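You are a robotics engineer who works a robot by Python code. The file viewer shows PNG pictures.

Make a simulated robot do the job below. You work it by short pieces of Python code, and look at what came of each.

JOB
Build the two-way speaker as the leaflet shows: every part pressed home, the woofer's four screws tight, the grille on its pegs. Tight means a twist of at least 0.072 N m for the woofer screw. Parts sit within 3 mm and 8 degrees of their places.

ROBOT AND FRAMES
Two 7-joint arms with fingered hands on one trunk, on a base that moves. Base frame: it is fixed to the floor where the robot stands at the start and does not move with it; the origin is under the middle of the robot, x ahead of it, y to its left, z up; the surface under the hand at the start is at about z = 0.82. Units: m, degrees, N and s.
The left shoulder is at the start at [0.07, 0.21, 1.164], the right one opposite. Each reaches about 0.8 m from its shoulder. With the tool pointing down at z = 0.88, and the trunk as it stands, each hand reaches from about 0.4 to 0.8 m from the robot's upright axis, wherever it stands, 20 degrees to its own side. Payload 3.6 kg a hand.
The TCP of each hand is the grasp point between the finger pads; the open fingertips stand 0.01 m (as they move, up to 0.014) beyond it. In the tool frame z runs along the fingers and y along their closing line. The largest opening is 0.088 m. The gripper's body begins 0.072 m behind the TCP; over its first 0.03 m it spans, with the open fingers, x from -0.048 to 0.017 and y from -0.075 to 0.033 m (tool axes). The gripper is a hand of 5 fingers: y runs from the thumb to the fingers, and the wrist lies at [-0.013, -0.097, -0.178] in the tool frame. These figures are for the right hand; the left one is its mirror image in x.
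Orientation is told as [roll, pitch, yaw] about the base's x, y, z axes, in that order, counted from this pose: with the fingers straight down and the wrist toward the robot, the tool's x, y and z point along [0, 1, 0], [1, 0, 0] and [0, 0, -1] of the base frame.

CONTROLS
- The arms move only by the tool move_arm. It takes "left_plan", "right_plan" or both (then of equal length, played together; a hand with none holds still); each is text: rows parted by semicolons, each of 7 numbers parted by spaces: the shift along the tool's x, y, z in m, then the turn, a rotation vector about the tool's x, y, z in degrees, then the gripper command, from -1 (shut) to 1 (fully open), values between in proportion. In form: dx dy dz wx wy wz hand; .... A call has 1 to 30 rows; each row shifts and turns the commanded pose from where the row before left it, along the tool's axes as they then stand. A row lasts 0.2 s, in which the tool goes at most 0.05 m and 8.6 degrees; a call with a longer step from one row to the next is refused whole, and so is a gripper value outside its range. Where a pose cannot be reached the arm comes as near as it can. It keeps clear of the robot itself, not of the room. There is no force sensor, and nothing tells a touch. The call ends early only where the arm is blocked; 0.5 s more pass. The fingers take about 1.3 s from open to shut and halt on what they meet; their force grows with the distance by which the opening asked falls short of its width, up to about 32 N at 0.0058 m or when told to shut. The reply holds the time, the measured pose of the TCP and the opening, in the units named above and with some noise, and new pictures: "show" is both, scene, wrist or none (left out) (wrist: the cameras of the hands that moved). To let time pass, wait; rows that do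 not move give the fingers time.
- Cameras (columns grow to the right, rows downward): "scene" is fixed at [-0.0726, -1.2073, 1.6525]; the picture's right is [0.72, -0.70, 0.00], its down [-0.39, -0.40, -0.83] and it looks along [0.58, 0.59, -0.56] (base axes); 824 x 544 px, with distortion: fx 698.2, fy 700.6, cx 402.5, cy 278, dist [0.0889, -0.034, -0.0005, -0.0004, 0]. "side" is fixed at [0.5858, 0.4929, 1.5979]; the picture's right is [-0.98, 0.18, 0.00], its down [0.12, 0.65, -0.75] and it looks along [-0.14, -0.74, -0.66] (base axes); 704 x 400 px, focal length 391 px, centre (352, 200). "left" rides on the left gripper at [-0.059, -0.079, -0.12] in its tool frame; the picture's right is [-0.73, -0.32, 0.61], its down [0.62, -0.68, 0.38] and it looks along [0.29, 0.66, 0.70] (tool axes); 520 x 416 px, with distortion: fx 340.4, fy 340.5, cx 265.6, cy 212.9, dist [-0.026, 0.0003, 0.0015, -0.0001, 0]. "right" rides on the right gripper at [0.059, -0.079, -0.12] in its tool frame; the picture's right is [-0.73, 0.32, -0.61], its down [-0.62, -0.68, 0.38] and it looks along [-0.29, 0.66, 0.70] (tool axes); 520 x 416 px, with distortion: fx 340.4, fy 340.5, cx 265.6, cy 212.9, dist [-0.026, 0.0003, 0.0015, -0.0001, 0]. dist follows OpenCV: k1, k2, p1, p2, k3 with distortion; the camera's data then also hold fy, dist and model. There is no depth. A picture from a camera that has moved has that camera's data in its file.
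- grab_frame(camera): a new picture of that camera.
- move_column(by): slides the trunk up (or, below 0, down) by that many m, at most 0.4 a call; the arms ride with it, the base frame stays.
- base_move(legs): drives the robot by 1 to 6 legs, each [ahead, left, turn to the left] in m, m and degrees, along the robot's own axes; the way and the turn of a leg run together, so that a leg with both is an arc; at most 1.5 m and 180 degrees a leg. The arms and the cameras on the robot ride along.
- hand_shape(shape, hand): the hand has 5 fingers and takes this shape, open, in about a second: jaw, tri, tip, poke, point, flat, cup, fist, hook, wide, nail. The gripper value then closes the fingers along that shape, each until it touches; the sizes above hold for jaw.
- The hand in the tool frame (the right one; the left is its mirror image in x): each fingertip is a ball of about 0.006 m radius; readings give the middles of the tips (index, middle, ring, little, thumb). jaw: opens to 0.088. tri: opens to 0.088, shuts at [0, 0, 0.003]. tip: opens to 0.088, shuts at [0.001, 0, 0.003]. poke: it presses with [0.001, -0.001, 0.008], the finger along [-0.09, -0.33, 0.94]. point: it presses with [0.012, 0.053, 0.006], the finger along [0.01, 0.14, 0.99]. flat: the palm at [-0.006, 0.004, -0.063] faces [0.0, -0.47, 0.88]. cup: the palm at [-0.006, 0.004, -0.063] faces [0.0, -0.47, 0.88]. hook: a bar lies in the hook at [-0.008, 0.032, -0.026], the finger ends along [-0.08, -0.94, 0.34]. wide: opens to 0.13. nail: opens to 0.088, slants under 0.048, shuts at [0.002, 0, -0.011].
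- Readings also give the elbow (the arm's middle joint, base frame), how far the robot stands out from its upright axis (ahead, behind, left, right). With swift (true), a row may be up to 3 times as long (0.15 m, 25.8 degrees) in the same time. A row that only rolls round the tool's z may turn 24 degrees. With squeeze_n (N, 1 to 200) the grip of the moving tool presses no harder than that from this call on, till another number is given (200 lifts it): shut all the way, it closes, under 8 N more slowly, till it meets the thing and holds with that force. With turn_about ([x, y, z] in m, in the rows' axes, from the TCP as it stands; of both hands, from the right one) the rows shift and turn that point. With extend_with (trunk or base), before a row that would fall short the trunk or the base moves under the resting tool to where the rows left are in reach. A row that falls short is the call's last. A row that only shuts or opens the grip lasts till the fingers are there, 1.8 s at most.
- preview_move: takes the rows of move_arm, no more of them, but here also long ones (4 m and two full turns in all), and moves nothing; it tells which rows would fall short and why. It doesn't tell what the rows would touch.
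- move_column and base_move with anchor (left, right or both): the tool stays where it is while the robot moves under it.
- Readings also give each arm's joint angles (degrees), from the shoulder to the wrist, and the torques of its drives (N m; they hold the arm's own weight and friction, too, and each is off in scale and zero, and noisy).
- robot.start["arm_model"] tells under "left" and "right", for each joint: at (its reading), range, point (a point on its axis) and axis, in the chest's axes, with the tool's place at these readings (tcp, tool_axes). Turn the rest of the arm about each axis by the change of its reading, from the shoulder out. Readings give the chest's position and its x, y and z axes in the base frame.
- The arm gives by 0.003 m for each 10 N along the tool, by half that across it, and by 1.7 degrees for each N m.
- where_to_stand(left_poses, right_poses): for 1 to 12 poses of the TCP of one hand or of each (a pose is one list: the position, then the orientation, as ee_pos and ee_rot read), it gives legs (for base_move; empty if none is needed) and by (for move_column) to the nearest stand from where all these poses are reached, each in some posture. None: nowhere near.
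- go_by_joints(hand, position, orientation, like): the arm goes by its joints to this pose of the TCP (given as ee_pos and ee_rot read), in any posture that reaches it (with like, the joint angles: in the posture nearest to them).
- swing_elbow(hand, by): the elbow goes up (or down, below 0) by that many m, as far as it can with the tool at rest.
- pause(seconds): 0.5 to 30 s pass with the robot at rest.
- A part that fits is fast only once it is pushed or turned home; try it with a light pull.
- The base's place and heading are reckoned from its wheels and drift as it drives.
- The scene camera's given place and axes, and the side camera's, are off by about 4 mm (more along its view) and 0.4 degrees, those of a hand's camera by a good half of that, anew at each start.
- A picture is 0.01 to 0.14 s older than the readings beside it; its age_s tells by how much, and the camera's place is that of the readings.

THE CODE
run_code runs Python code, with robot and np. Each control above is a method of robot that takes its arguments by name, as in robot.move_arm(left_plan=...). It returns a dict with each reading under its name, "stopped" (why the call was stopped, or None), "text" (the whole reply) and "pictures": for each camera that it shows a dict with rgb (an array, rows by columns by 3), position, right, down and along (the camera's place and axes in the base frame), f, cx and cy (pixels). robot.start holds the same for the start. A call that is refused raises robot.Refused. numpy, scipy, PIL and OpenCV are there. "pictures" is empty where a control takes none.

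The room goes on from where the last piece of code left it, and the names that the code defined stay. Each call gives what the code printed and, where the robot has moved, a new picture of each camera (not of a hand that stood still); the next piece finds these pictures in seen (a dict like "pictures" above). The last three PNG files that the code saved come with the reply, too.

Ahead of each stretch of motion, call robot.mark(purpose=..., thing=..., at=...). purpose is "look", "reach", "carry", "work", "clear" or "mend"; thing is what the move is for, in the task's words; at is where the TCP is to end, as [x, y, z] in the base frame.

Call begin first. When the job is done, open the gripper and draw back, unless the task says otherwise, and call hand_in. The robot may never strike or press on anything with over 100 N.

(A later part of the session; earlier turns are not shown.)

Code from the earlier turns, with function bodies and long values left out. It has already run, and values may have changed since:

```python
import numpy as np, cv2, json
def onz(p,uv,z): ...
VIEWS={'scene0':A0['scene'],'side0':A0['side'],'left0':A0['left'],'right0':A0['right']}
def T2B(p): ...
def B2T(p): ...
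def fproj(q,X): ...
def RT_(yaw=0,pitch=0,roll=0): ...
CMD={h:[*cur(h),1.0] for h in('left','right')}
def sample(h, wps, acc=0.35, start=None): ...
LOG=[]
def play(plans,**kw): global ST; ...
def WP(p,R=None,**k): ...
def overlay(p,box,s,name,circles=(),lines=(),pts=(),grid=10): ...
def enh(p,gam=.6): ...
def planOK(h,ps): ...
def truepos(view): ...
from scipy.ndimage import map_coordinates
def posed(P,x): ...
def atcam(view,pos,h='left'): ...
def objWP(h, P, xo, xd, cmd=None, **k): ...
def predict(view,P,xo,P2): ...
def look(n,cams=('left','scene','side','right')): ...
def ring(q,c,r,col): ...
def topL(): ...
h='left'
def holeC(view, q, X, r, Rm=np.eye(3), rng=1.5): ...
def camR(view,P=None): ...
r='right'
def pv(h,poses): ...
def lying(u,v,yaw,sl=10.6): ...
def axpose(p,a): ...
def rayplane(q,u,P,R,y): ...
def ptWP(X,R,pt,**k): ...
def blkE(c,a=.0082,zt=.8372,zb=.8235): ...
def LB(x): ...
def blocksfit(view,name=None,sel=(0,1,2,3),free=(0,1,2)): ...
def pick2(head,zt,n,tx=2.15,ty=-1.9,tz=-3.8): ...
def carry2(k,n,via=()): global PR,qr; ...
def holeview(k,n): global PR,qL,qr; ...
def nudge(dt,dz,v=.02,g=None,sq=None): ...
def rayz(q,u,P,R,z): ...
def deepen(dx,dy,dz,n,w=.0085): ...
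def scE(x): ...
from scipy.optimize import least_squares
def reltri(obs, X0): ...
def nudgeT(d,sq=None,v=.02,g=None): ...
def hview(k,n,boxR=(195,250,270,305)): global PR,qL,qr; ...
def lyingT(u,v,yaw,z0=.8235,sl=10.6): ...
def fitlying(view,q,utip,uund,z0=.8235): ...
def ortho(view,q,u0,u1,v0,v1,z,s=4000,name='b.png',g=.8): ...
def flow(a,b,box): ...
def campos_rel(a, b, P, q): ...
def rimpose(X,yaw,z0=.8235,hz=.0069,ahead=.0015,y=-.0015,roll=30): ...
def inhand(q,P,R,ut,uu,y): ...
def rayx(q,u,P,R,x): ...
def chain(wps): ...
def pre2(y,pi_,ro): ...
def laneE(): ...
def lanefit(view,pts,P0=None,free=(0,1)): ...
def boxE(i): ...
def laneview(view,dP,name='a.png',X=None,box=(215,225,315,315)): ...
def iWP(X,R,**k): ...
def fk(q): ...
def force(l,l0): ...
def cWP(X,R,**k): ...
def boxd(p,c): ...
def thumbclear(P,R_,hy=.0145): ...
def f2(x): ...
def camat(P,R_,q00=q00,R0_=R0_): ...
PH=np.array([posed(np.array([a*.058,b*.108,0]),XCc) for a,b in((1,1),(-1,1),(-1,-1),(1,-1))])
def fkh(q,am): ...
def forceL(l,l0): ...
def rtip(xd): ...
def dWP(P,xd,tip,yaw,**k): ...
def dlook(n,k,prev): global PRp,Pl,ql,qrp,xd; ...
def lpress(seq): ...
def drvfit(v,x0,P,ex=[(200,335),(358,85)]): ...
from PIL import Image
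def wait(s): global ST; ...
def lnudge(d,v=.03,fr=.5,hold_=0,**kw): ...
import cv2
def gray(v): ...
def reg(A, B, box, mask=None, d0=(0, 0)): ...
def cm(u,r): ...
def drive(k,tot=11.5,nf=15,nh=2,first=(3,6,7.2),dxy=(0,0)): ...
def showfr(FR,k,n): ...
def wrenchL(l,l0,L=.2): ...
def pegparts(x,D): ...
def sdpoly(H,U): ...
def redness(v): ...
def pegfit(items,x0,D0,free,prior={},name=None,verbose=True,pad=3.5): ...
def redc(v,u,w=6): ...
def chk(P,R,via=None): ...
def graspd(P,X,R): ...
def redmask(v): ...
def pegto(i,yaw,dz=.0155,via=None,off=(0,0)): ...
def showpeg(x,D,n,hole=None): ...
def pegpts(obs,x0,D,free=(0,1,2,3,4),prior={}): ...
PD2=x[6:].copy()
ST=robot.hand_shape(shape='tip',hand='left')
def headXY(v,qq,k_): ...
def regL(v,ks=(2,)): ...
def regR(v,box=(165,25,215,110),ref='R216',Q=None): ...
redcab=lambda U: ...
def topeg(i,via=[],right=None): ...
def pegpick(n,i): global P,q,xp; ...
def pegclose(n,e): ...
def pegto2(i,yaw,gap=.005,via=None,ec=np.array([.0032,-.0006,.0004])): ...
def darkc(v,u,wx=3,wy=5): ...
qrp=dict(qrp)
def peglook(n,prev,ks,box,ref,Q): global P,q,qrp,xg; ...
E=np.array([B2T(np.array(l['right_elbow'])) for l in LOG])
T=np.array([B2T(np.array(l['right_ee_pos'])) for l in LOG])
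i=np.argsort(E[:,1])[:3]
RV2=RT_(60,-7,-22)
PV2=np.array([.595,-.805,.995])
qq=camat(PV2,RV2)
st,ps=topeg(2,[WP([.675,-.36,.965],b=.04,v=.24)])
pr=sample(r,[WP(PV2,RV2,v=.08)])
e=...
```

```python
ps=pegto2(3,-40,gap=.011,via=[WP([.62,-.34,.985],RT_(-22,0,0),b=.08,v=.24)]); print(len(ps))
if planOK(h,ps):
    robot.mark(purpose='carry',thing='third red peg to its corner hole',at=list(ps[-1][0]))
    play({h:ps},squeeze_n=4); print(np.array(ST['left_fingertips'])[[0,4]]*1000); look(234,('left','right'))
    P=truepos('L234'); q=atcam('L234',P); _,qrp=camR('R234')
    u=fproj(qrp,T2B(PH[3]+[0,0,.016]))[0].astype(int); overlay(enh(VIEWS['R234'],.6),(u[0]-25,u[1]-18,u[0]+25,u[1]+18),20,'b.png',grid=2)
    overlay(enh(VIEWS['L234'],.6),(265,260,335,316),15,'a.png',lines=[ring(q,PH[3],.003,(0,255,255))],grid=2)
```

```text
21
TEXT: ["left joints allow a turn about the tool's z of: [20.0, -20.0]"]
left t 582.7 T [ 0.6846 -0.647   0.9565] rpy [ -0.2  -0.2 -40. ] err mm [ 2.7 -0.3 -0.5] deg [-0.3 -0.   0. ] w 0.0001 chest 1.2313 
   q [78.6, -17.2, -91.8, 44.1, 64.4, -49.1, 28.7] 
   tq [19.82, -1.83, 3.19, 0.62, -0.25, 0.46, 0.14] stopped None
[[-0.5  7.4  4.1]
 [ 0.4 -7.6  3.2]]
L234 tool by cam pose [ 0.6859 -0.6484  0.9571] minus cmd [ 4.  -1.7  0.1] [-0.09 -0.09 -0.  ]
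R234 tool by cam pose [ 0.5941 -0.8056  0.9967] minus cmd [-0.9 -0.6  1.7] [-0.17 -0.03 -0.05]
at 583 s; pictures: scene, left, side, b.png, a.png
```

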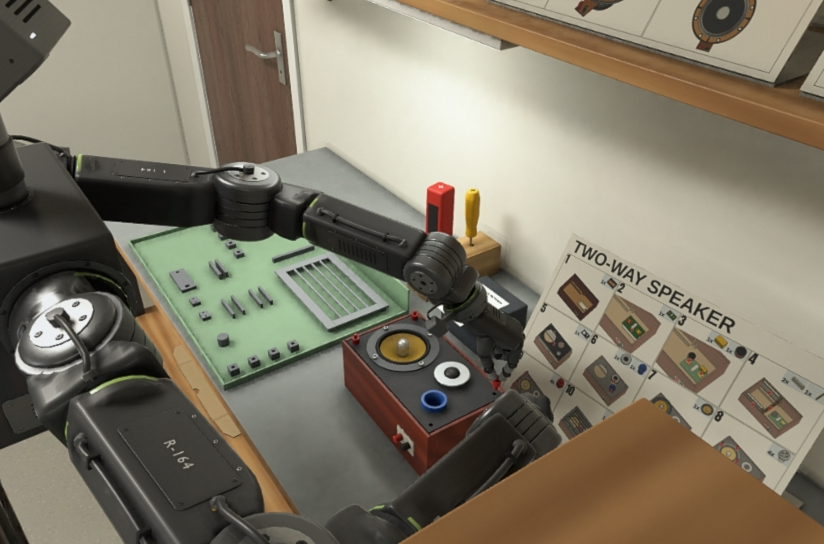

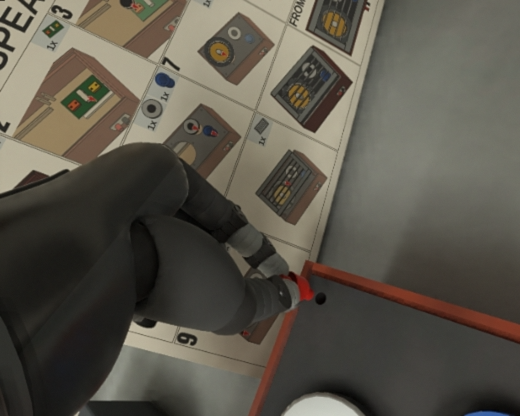

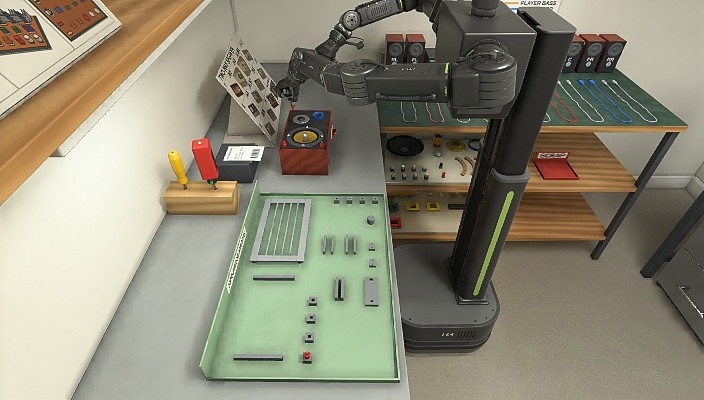

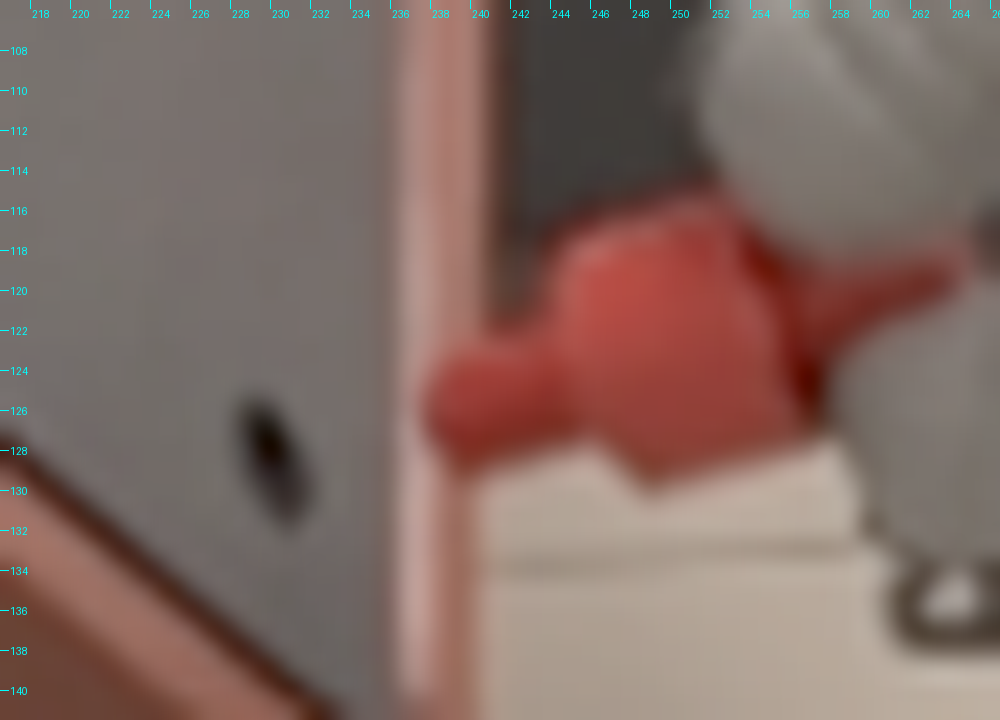

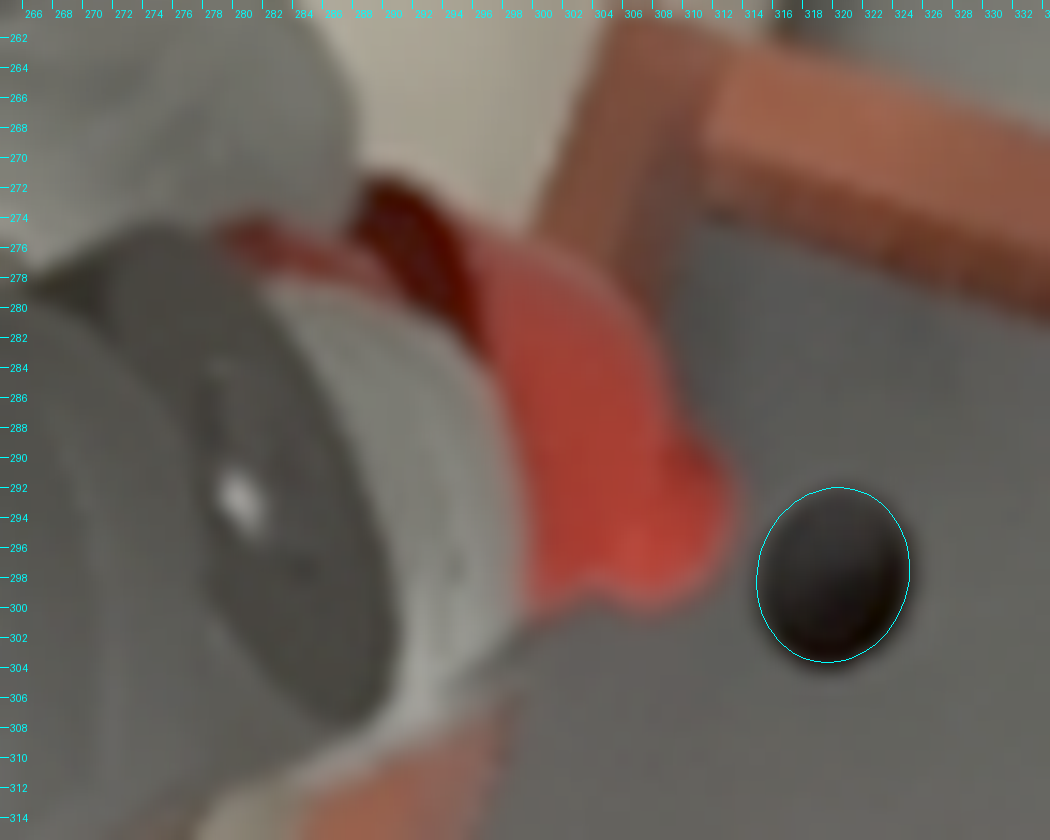

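```python
hL=holeC('L234',q,B2T(onz(q,(320.2,298.0),.9187)),.003); u0=darkc('R234',(230.2,128.7)); hR=B2T(onz(qrp,u0,.9187)); print(hL,hR,u0)
qrp=dict(qrp); qrp['position']=qrp['position']+T2B(hL-hR); QR2=dict(qrp)
obs=[(q,1,[(279.5,274.5),(282,273.7)]),(q,0,[(290,271),(293,272),(299,275.2),(305,278.3),(308,282),(309.4,286.5),(301,300.7)]),(q,2,[(312,289.2),(313.8,293),(312.6,297.3),(309,300),(305.5,299.5)]),
     (qrp,0,[(243.5,119.5),(244.5,116.8),(248,115.5),(251.5,114.8),(247,128.5),(249.3,130.2),(253,129),(256.5,128)]),(qrp,2,[(237.6,126),(238.7,123.3),(242,121.9),(239.6,129.3),(243,128.6)]),(qrp,1,[(265,118.6)])]
x=pegpts(obs,np.r_[hL+[0,0,.018],0,0,0],PD2); showpeg(x,PD2,234,(hL,hL)); xg=x[:6].copy()
print('tip-hole',(posed(np.array([0,0,-.01]),x)-hL)*1000,'stud in tool',CMD[h][1].T@T2B(posed(np.array([0,0,.0147]),x)-P)*1000)
```

```text
[ 0.6834 -0.6478  0.9187] [ 0.6874 -0.6442  0.9187] [230.1908 128.5652]
peg [ 0.6849 -0.6481  0.9367] [ 3.3 -0.1  0. ] [ 5.7  9.3  2.8  8.2  2.9 10. ] res [-0.3 -0.   0.9  0.1 -0.   0.3 -0.2 -0.2  0.3  0.1  0.2  0.2  0.4  0.5  0.3  0.8  0.9  0.4 -0.2  0.7  0.7  0.8 -0.6 -0.4 -0.1  0.2  0.4  0.8] sd [0.2  0.08 0.29 0.55 0.99]
tip-hole [1.5429 0.2978 8.0165] stud in tool [-0.4313  0.1151  5.5554]
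at 583 s; pictures: a.png, b.png
```

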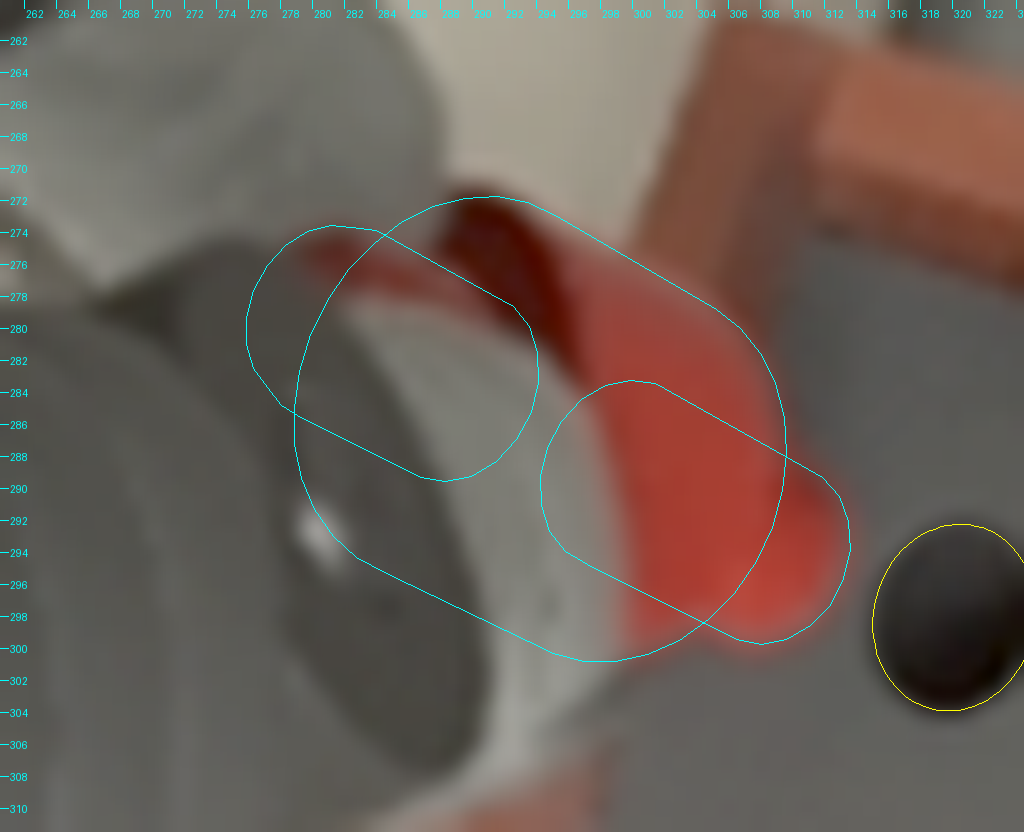

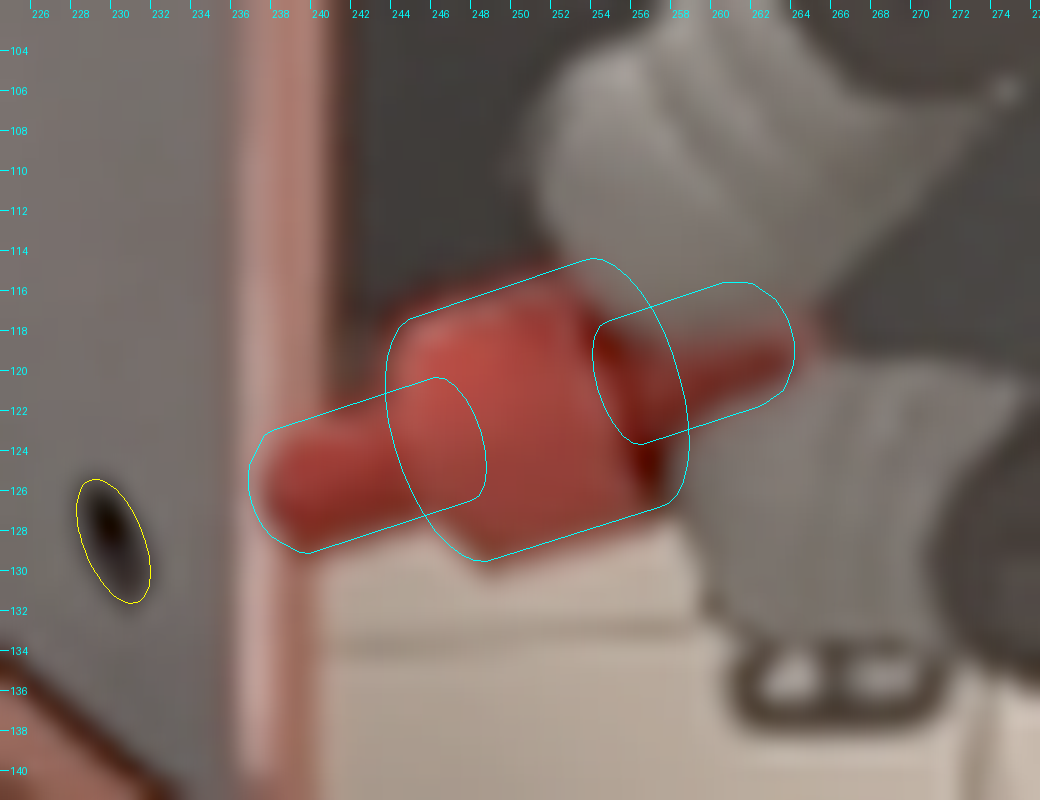

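```python
w=objWP(h,P,xg,np.r_[hL+[0,0,.010+.0018],0,0,0],v=.04,w=15); print(B2T(w['p']-CMD[h][0])*1000)
ps=sample(h,[w])
def regLo(v,ref,Pref,box):
    # register on a top-view patch of the baffle plane
    P=truepos(v); qq=atcam(v,P); q0=atcam(ref,Pref); u0,u1,v0,v1=box
    U,V=np.meshgrid(np.arange(u0,u1,.0005),np.arange(v0,v1,.0005)); X=np.c_[U.ravel(),V.ravel(),np.full(U.size,.9187)]
    def samp(view,c,d=(0,0)):
        uv=fproj(c,T2B(X+[d[0],d[1],0])); g=VIEWS[view]['rgb'].astype(np.float32); g=cv2.GaussianBlur(g[...,0]-.7*g[...,1],(0,0),.8); return map_coordinates(g,[uv[:,1],uv[:,0]],order=1,mode='nearest')
    a=samp(ref,q0); a=(a-a.mean())/a.std()
    def f(d): b=samp(v,qq,d/1000); return (b-b.mean())/b.std()-a
    s=least_squares(f,[0.,0.],jac=lambda d:np.array([(f(d+e)-f(d-e))/.4 for e in np.eye(2)*.2]).T); P=P-np.r_[s.x,0]/1000; print('L shift',(-s.x).round(1),'rms',np.sqrt(np.mean(s.fun**2)).round(2)); return P,atcam(v,P)
def peglook2(n,prev,LB,RB):
    global P,q,qrp,xg
    look(n,('left','right')); P0=P; P,q=regLo('L%d'%n,*LB); qrp=regR('R%d'%n,*RB)
    xg=predict('L%d'%prev,P0,xg,P); showpeg(np.r_[xg,PD2],PD2,n,(hL,hL)); print('tip-hole',(posed(np.array([0,0,-.01]),xg)-hL)*1000)
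if planOK(h,ps):
    play({h:ps}); print(np.array(ST['left_fingertips'])[[0,4]]*1000)
    LB=('L234',P.copy(),(.655,.692,-.668,-.655)); RB=((150,95,236,165),'R234',QR2)
    peglook2(235,234,LB,RB)
```

```text
[-1.5099  1.4405 -6.2083]
TEXT: ["left joints allow a turn about the tool's z of: [30.0, -30.0]"]
left t 583.7 T [ 0.6837 -0.6433  0.9509] rpy [ -2.8  -2.  -39.9] err mm [3.3 2.  0.1] deg [-0.1  0.2  0.1] w 0.0001 chest 1.2313 
   q [77.3, -14.1, -91.5, 48.3, 63.1, -46.5, 31.1] 
   tq [19.0, -2.06, 3.54, 0.82, -0.18, 0.63, 0.13] stopped None
[[-0.5  7.4  4.1]
 [ 0.4 -7.6  3.2]]
L235 tool by cam pose [ 0.6834 -0.6463  0.9505] minus cmd [ 3.  -1.  -0.3] [-0.17  0.14  0.12]
R235 tool by cam pose [ 0.5941 -0.8057  0.9967] minus cmd [-0.9 -0.7  1.7] [-0.17 -0.03 -0.05]
L shift [ 0.5 -0.1] rms 0.08
R shift [ 0.02 -0.04]
tip-hole [0.3297 1.4297 1.9334]
at 584 s; pictures: scene, left, side, a.png, b.png
```

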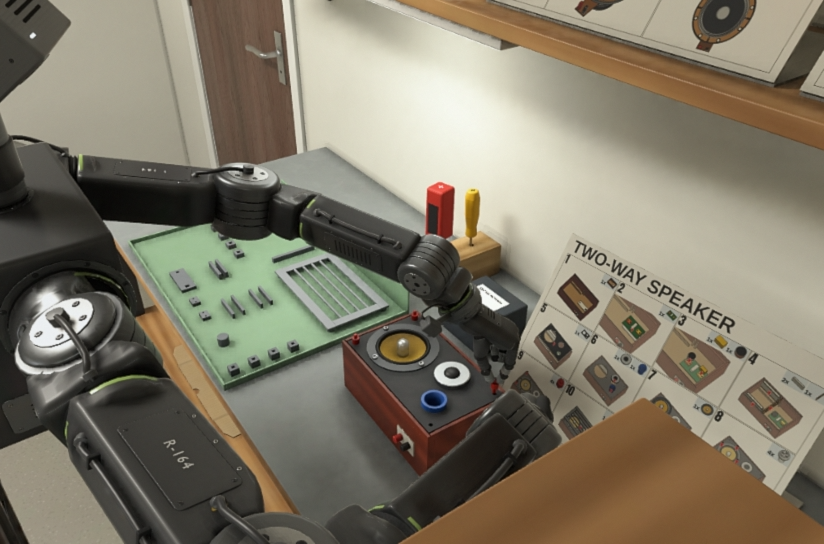

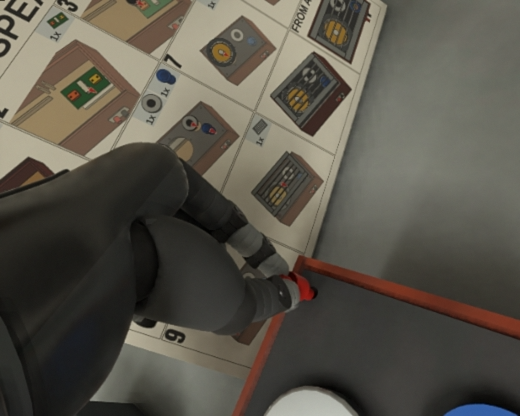

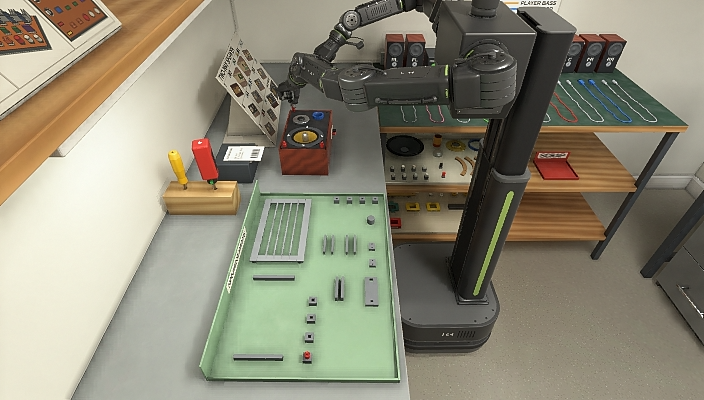

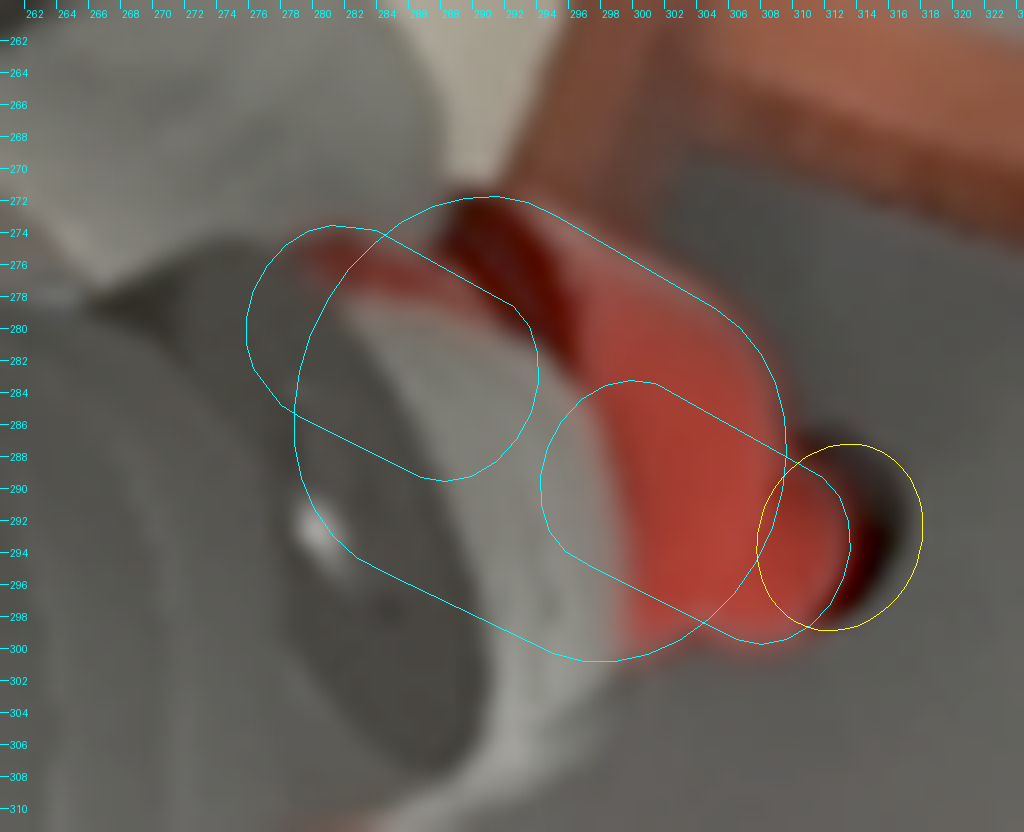

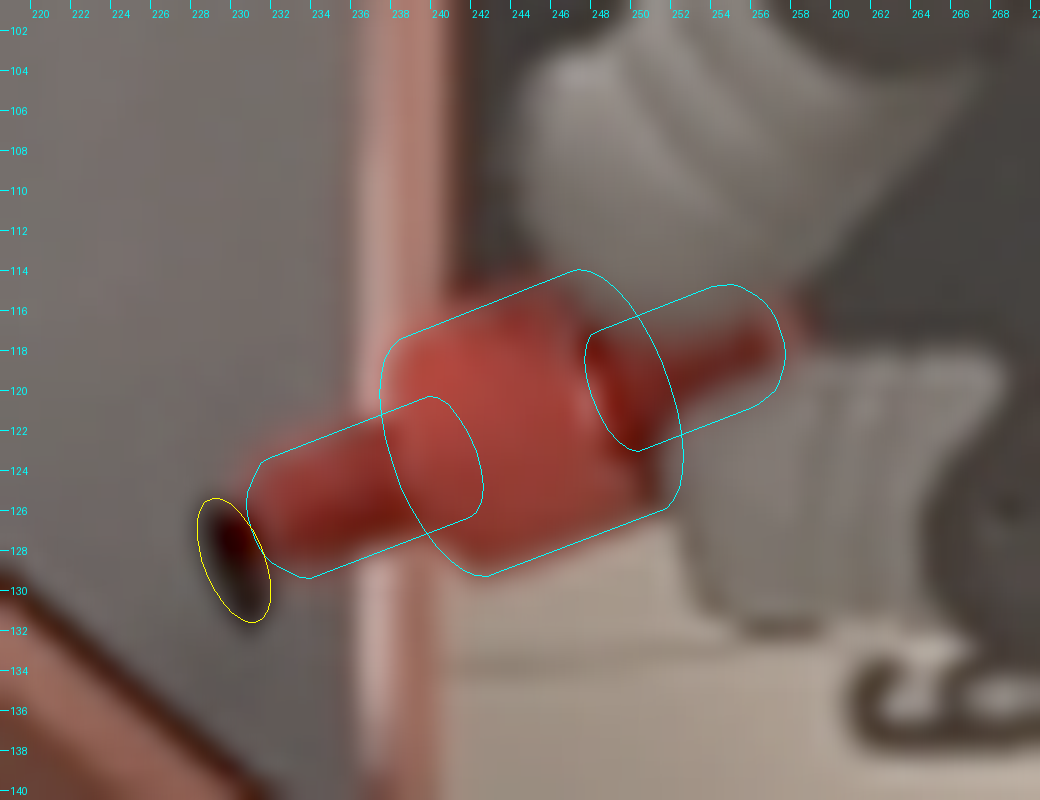

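```python
LF0=LOG[-1]
robot.mark(purpose='work',thing='press the third red peg home',at=list(CMD[h][0]-[0,0,.012]))
p0,R_,g_=CMD[h]; play({h:[(p0+T2B(np.array([0,-1.7,-z])/1000),R_,g_) for z in (0.2,1.2,3,5,6.8)]},squeeze_n=5)
print(forceL(LOG[-1],LF0),np.array(ST['left_fingertips'])[[0,4]]*1000)
peglook2(236,235,LB,RB)
```

```text
TEXT: ["left joints allow a turn about the tool's z of: [20.0, -30.0]"]
left t 585.0 T [ 0.6837 -0.6469  0.9456] rpy [ -2.9  -2.1 -39.9] err mm [3.3 0.  1.6] deg [-0.3  0.2  0. ] w 0.0001 chest 1.2314 
   q [76.6, -14.9, -91.4, 46.8, 63.1, -45.9, 30.2] 
   tq [16.86, -2.69, 2.67, 0.37, -0.08, 0.23, 0.03] stopped None
(array([0.1, 1. , 4.2]), array([ 0.01, -0.42,  0.14, -0.48, -0.07, -0.15, -0.09])) [[-1.   5.9  4. ]
 [ 0.4 -7.6  3.2]]
L236 tool by cam pose [ 0.684  -0.6467  0.9461] minus cmd [3.6 0.3 2.1] [-0.13  0.12  0.01]
R236 tool by cam pose [ 0.5939 -0.8055  0.9969] minus cmd [-1.1 -0.5  1.9] [-0.18 -0.05 -0.05]
L shift [1.5 0.2] rms 0.14
R shift [-0.03  0.28]
tip-hole [ 1.5572 -0.3086 -2.9092]
at 585 s; pictures: scene, left, side, a.png, b.png
```

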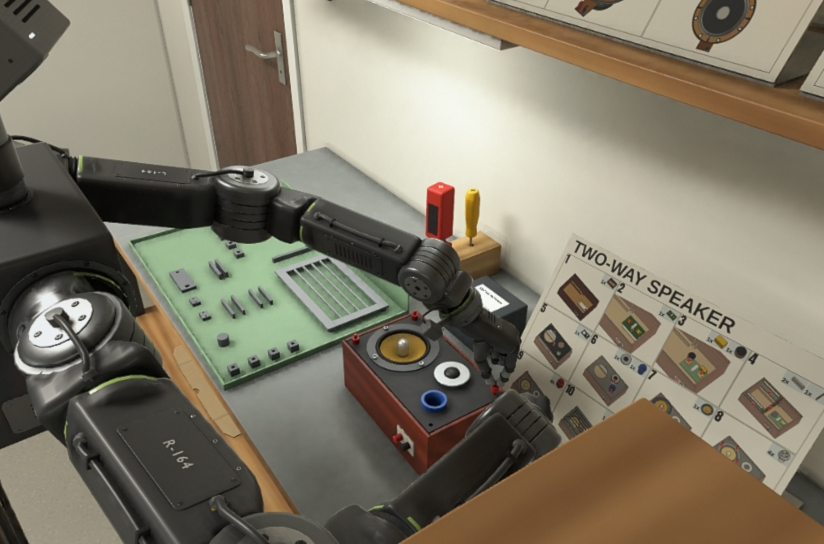

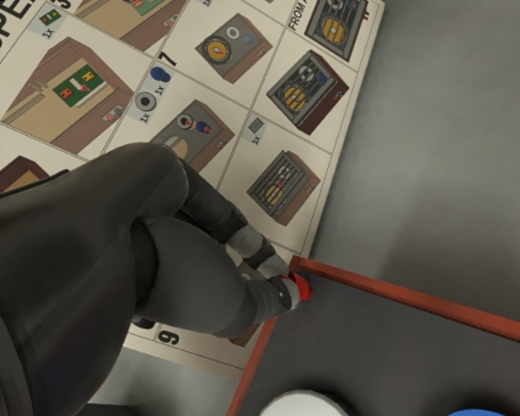

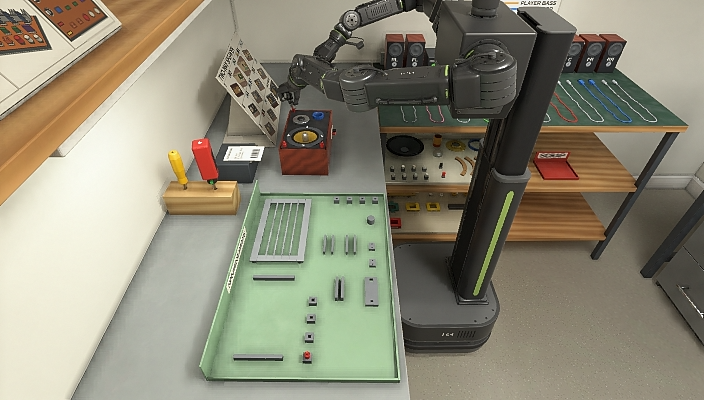

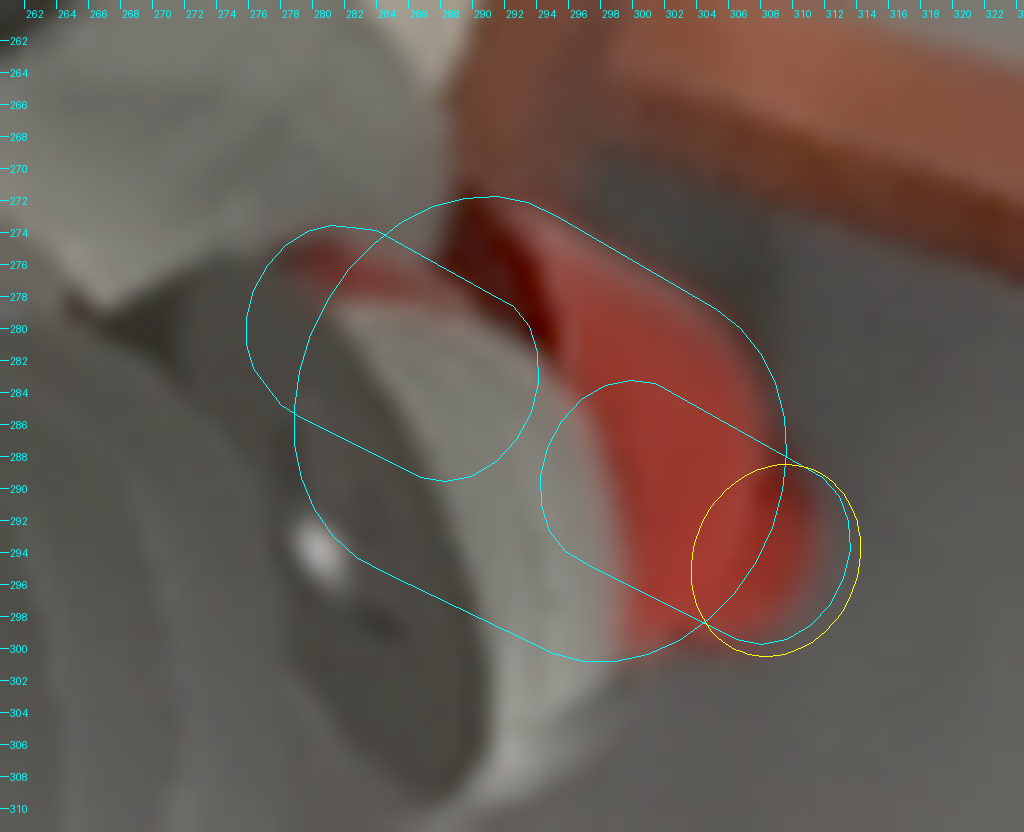

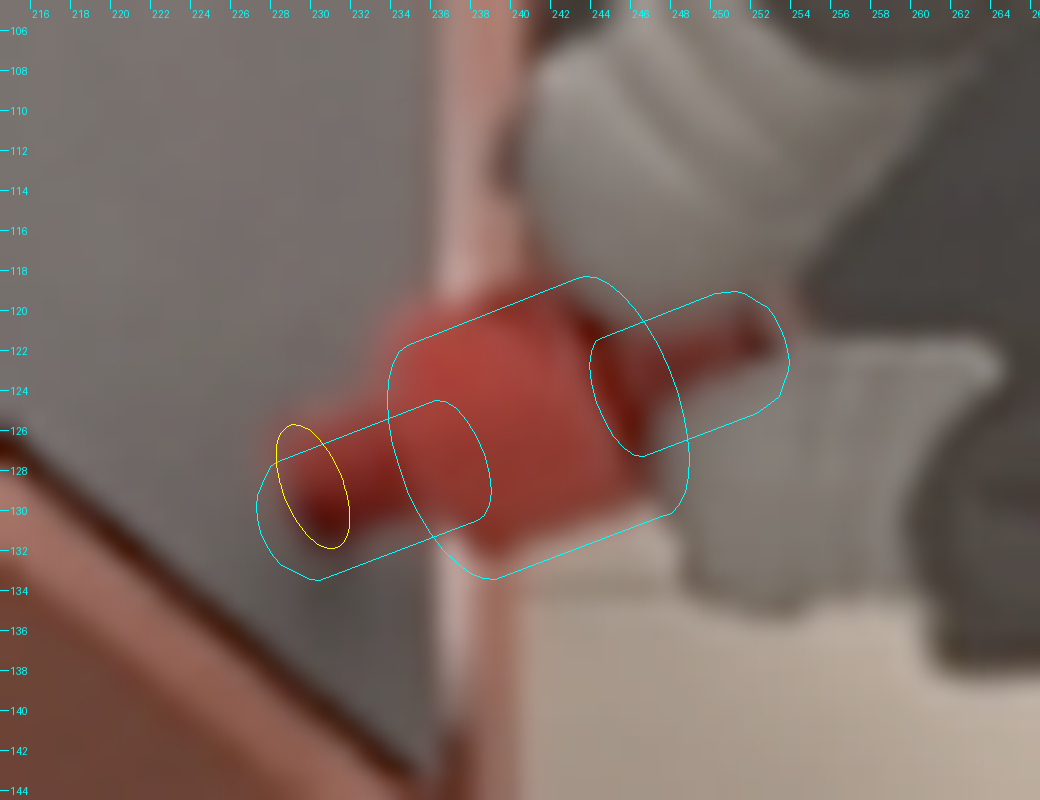

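```python
lpress([2,4.5,7,9.5,12,14,15.5,16]); print(forceL(LOG[-1],LF0),np.array(ST['left_fingertips'])[[0,4]]*1000)
peglook2(237,236,LB,RB); showpeg(np.r_[hL,0,0,0,PD2],PD2,237,(hL,hL))
```

```text
TEXT: ["left joints allow a turn about the tool's z of: [20.0, -30.0]"]
left t 586.7 T [ 0.6829 -0.6481  0.9356] rpy [ -3.1  -2.4 -39.9] err mm [ 2.4 -1.1  7.6] deg [-0.6  0.1  0. ] w 0.0001 chest 1.2303 
   q [75.2, -15.7, -91.5, 44.6, 62.8, -44.5, 29.2] 
   tq [6.82, -0.93, -1.11, -0.51, 0.12, -1.95, -0.17] stopped None
(array([ 2.2, -0. , 21.8]), array([-0.51, -0.38,  1.24, -0.4 , -0.35, -0.26, -0.12])) [[-1.   5.9  4. ]
 [ 0.  -7.9  1.4]]
L237 tool by cam pose [ 0.6828 -0.6482  0.9375] minus cmd [ 2.4 -1.2  9.5] [-0.54  0.06 -0.05]
R237 tool by cam pose [ 0.5928 -0.8049  0.9981] minus cmd [-2.2  0.1  3.1] [-0.16 -0.22 -0.08]
L shift [4.6 0.9] rms 0.25
R shift [-0.44  0.93]
tip-hole [  3.6837  -0.9644 -12.209 ]
at 587 s; pictures: scene, left, side, a.png, b.png
```

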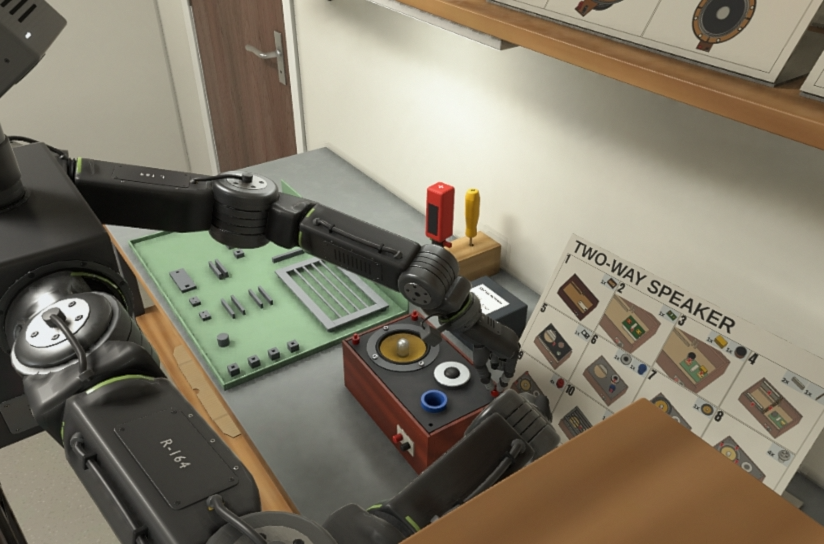

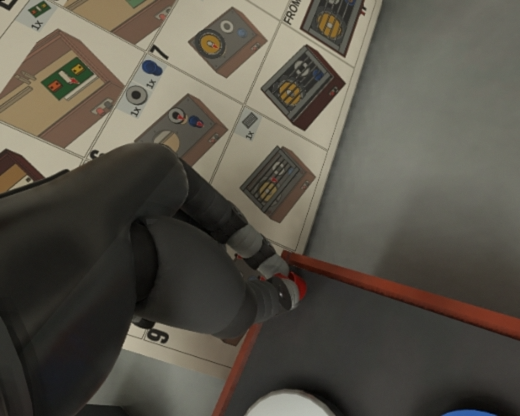

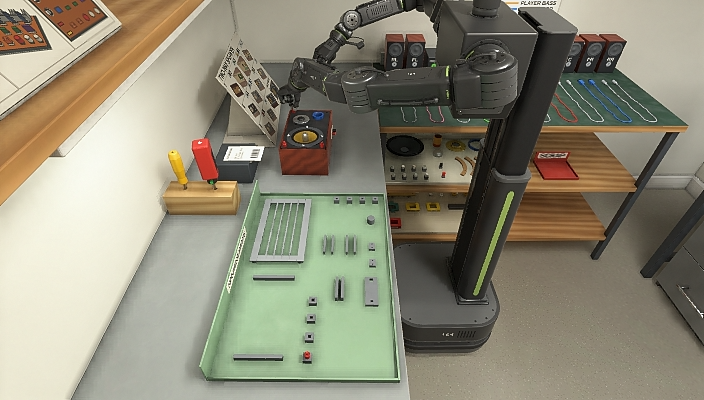

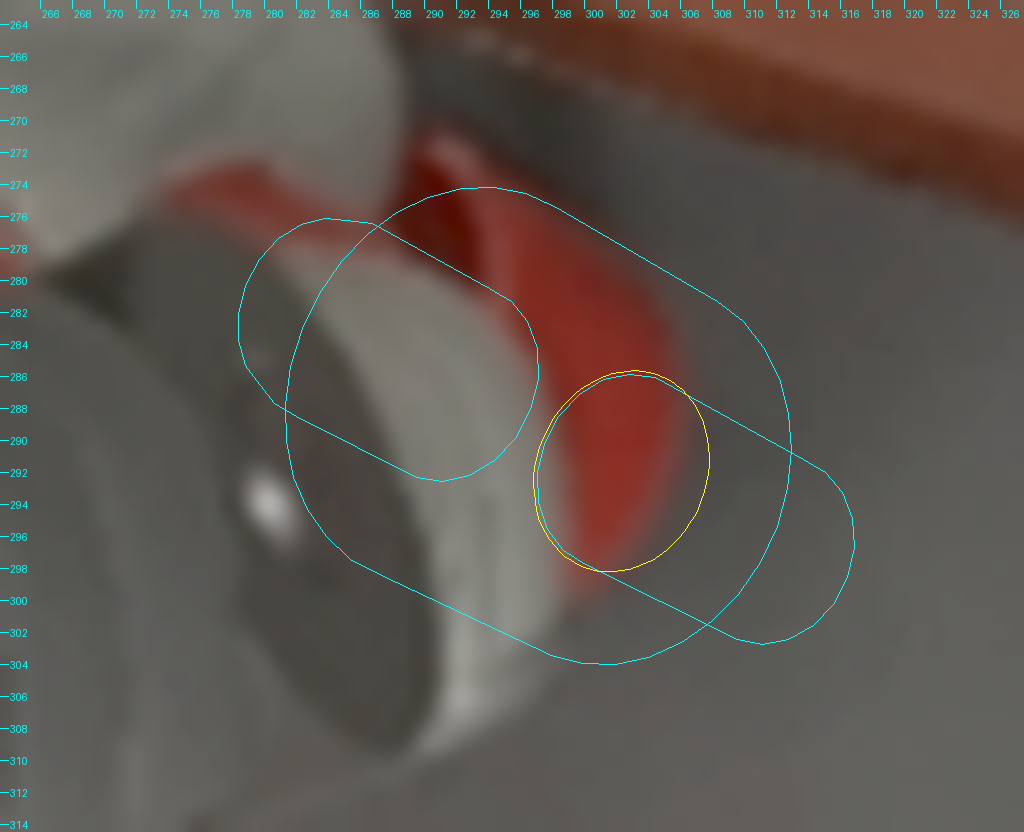

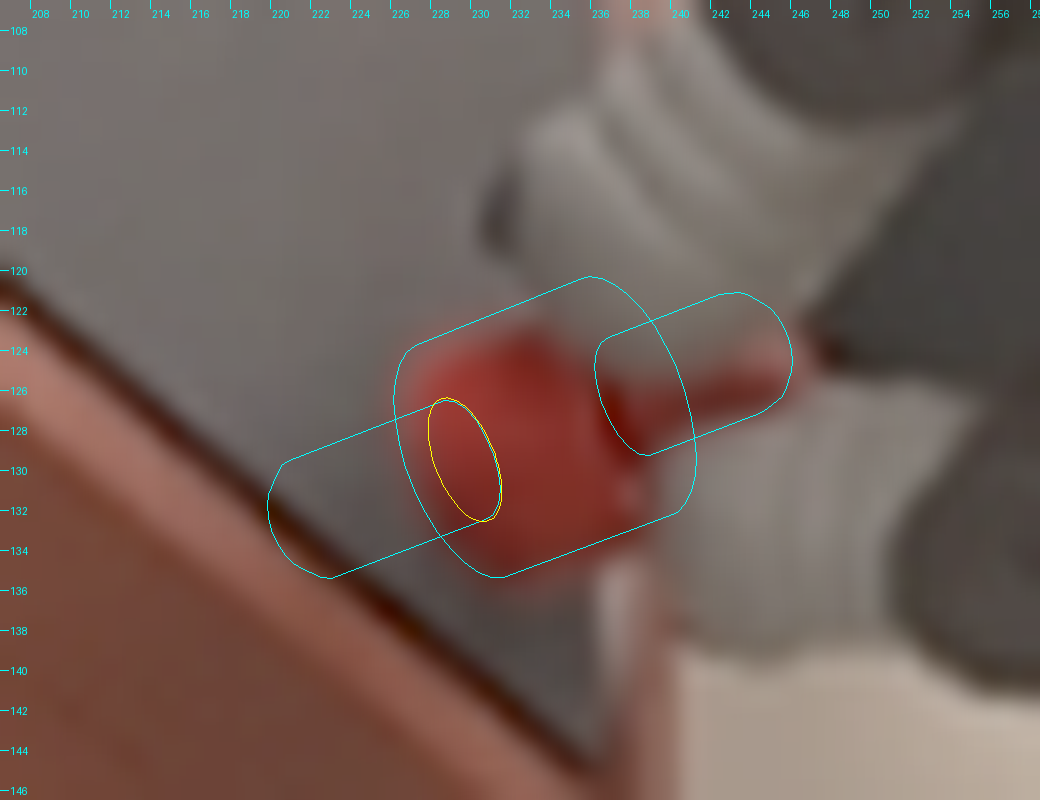

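```python
lpress([-3,-7,-10]); print(forceL(LOG[-1],LF0),np.array(ST['left_fingertips'])[[0,4]]*1000)
look(238,('left','right')); P=truepos('L238'); q=atcam('L238',P); qrp=regR('R238',*RB); showpeg(np.r_[hL,0,0,0,PD2],PD2,238,(hL,hL))
```

```text
TEXT: ["left joints allow a turn about the tool's z of: [20.0, -30.0]"]
left t 587.6 T [ 0.6842 -0.6465  0.9371] rpy [ -3.   -2.  -39.9] err mm [ 3.8  0.4 -0.9] deg [-0.3  0.3  0. ] w 0.0001 chest 1.2298 
   q [75.6, -15.3, -91.3, 45.9, 62.5, -45.4, 29.8] 
   tq [19.61, -1.55, 3.09, 0.53, -0.32, 0.29, 0.08] stopped None
(array([ 0.9, -2.2, -1.3]), array([ 0.22, -0.24, -0.43, -0.05, -0.08, -0.05, -0.01])) [[-1.   5.9  4. ]
 [-0.8 -7.2  2.7]]
L238 tool by cam pose [ 0.683  -0.6486  0.9378] minus cmd [ 2.5 -1.6 -0.2] [-0.2   0.27  0.09]
R238 tool by cam pose [ 0.5945 -0.8053  0.9973] minus cmd [-0.5 -0.3  2.3] [-0.15 -0.17 -0.11]
R shift [-0.23 -0.32]
at 588 s; pictures: scene, side, a.png, b.png
```

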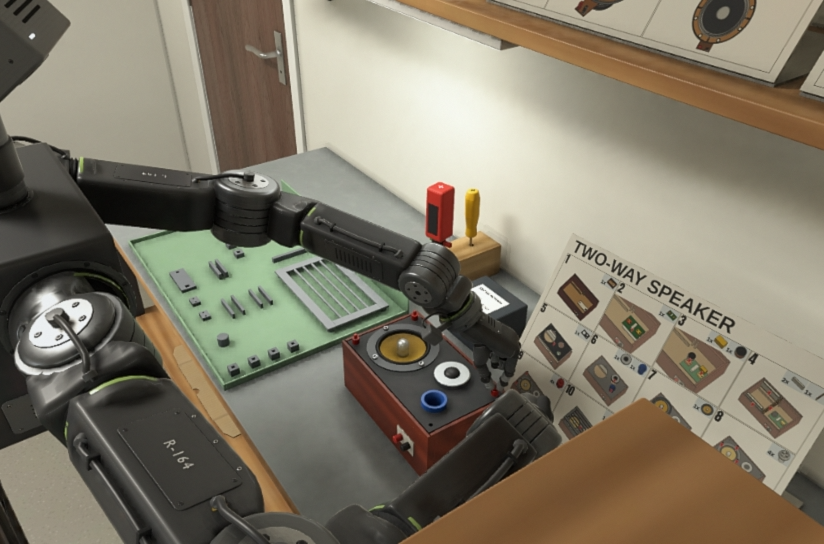

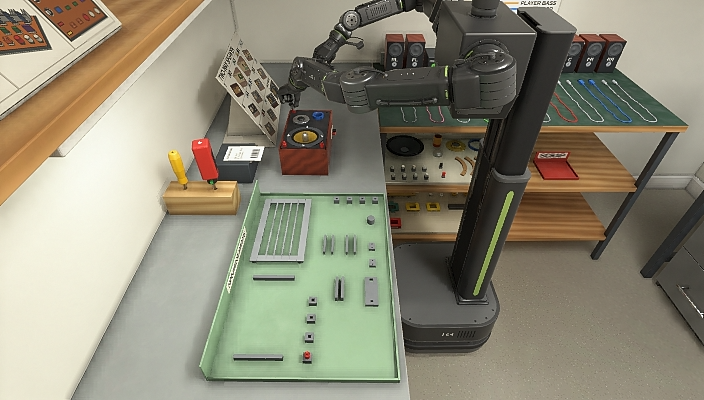

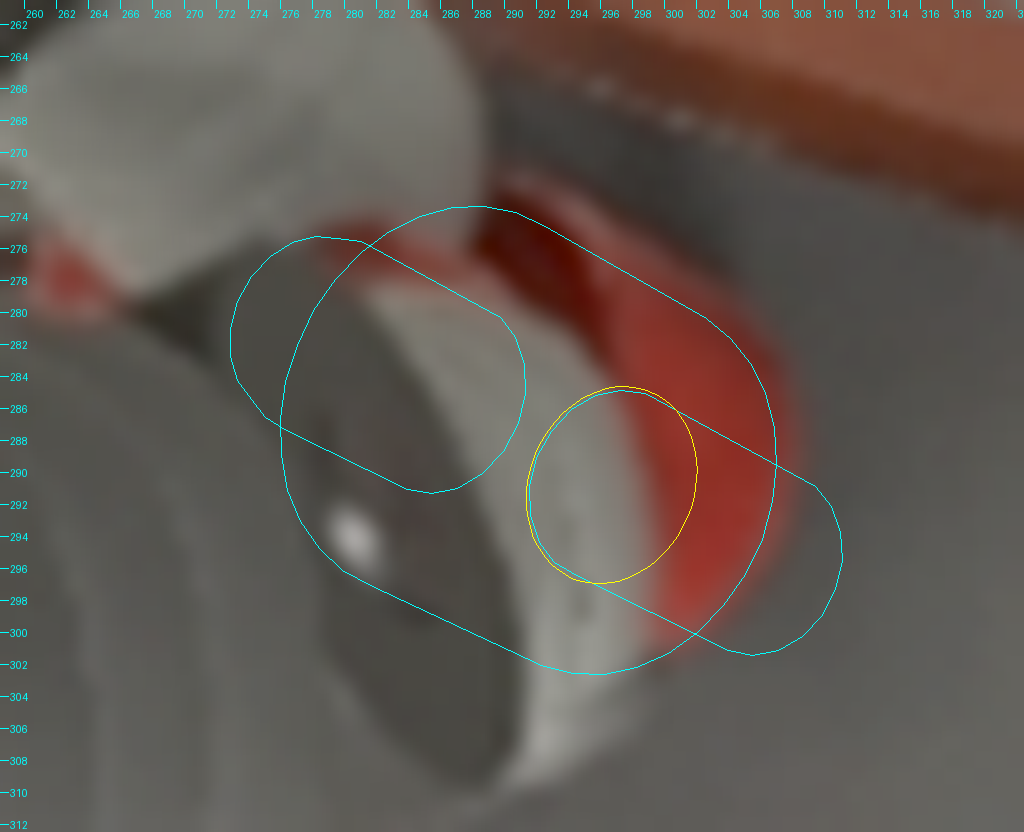

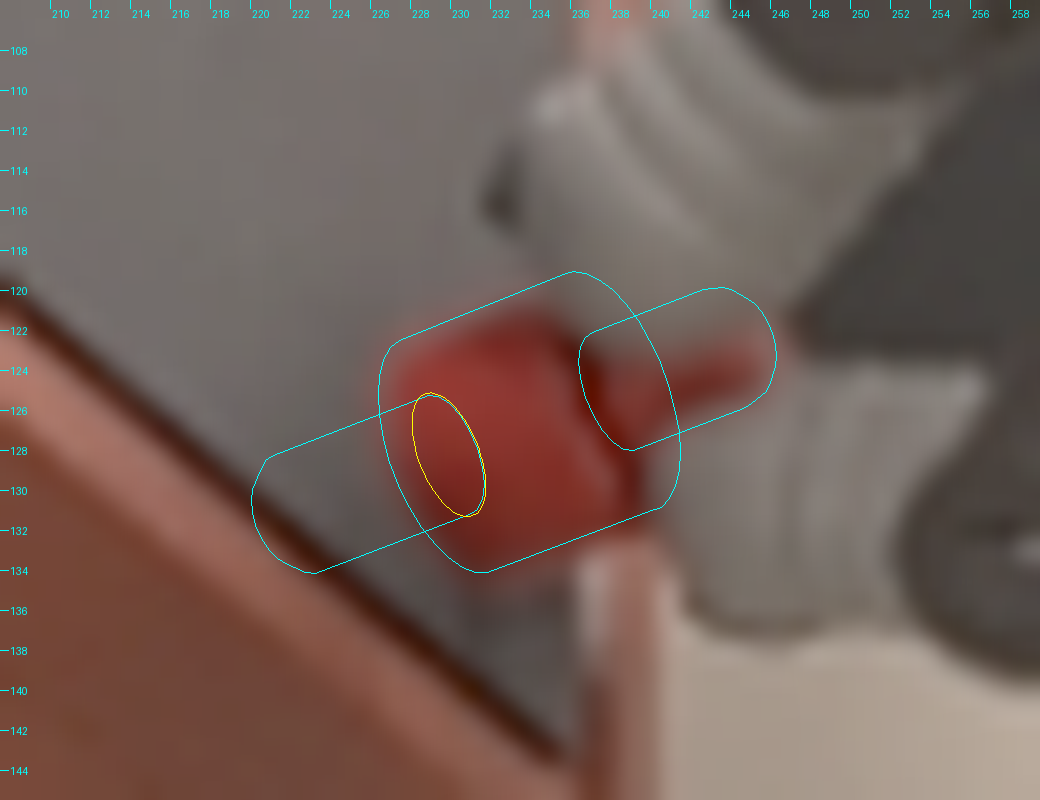

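```python
st,ps=topeg(3,[WP([.67,-.60,.972],b=.02,v=.2),WP([.62,-.34,.975],RT_(-22,0,0),b=.08,v=.24)]); print(len(ps))
if planOK(h,[st]+ps):
    robot.mark(purpose='clear',thing='third red peg',at=list(st[0]+[0,0,.028])); play({h:[st]})
    robot.mark(purpose='reach',thing='fourth red peg',at=list(ps[-1][0])); play({h:ps}); e=pegpick(239,3); look(239,('right',))
```

```text
24
TEXT: ["left joints allow a turn about the tool's z of: [20.0, -30.0]"]
left t 589.2 T [ 0.6844 -0.6461  0.937 ] rpy [ -3.   -2.  -39.9] err mm [ 4.   0.9 -1. ] deg [-0.3  0.3  0. ] w 0.0156 chest 1.2301 
   q [75.6, -15.2, -91.3, 46.0, 62.4, -45.4, 29.9] 
   tq [19.5, -2.98, 3.34, 0.68, -0.15, 0.57, 0.1] stopped None
TEXT: ["left joints allow a turn about the tool's z of: [20.0, 0.0]"]
left t 595.2 T [0.5703 0.2052 0.8526] rpy [-0.3  0.3  4.8] err mm [ 2.5  0.1 -4.1] deg [-0.3  0.3 -0.2] w 0.0185 chest 1.2307 
   q [61.0, 76.0, -96.3, 54.9, 135.4, -26.0, -44.0] 
   tq [11.1, 8.49, 3.09, -1.01, 0.1, 0.47, 0.13] stopped None
L239 tool by cam pose [0.5707 0.2036 0.8529] minus cmd [ 2.9 -1.5 -3.8] [-0.16  0.15 -0.02]
[[ -0.1  15.4   2.6]
 [ -0.4 -15.5   3.1]]
peg [0.5695 0.2041 0.8356] [0. 0. 0.] [5.7 9.3 2.8 8.2 2.9 0. ] rms 0.072 sd [0.28 0.25 0.49]
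stud off pinch (tool mm) [ 1.0649  0.0954 -0.4188]
R239 tool by cam pose [ 0.5939 -0.8043  0.9987] minus cmd [-1.1  0.7  3.7] [-0.23 -0.12 -0.08]
at 595 s; pictures: scene, left, side, a.png
```

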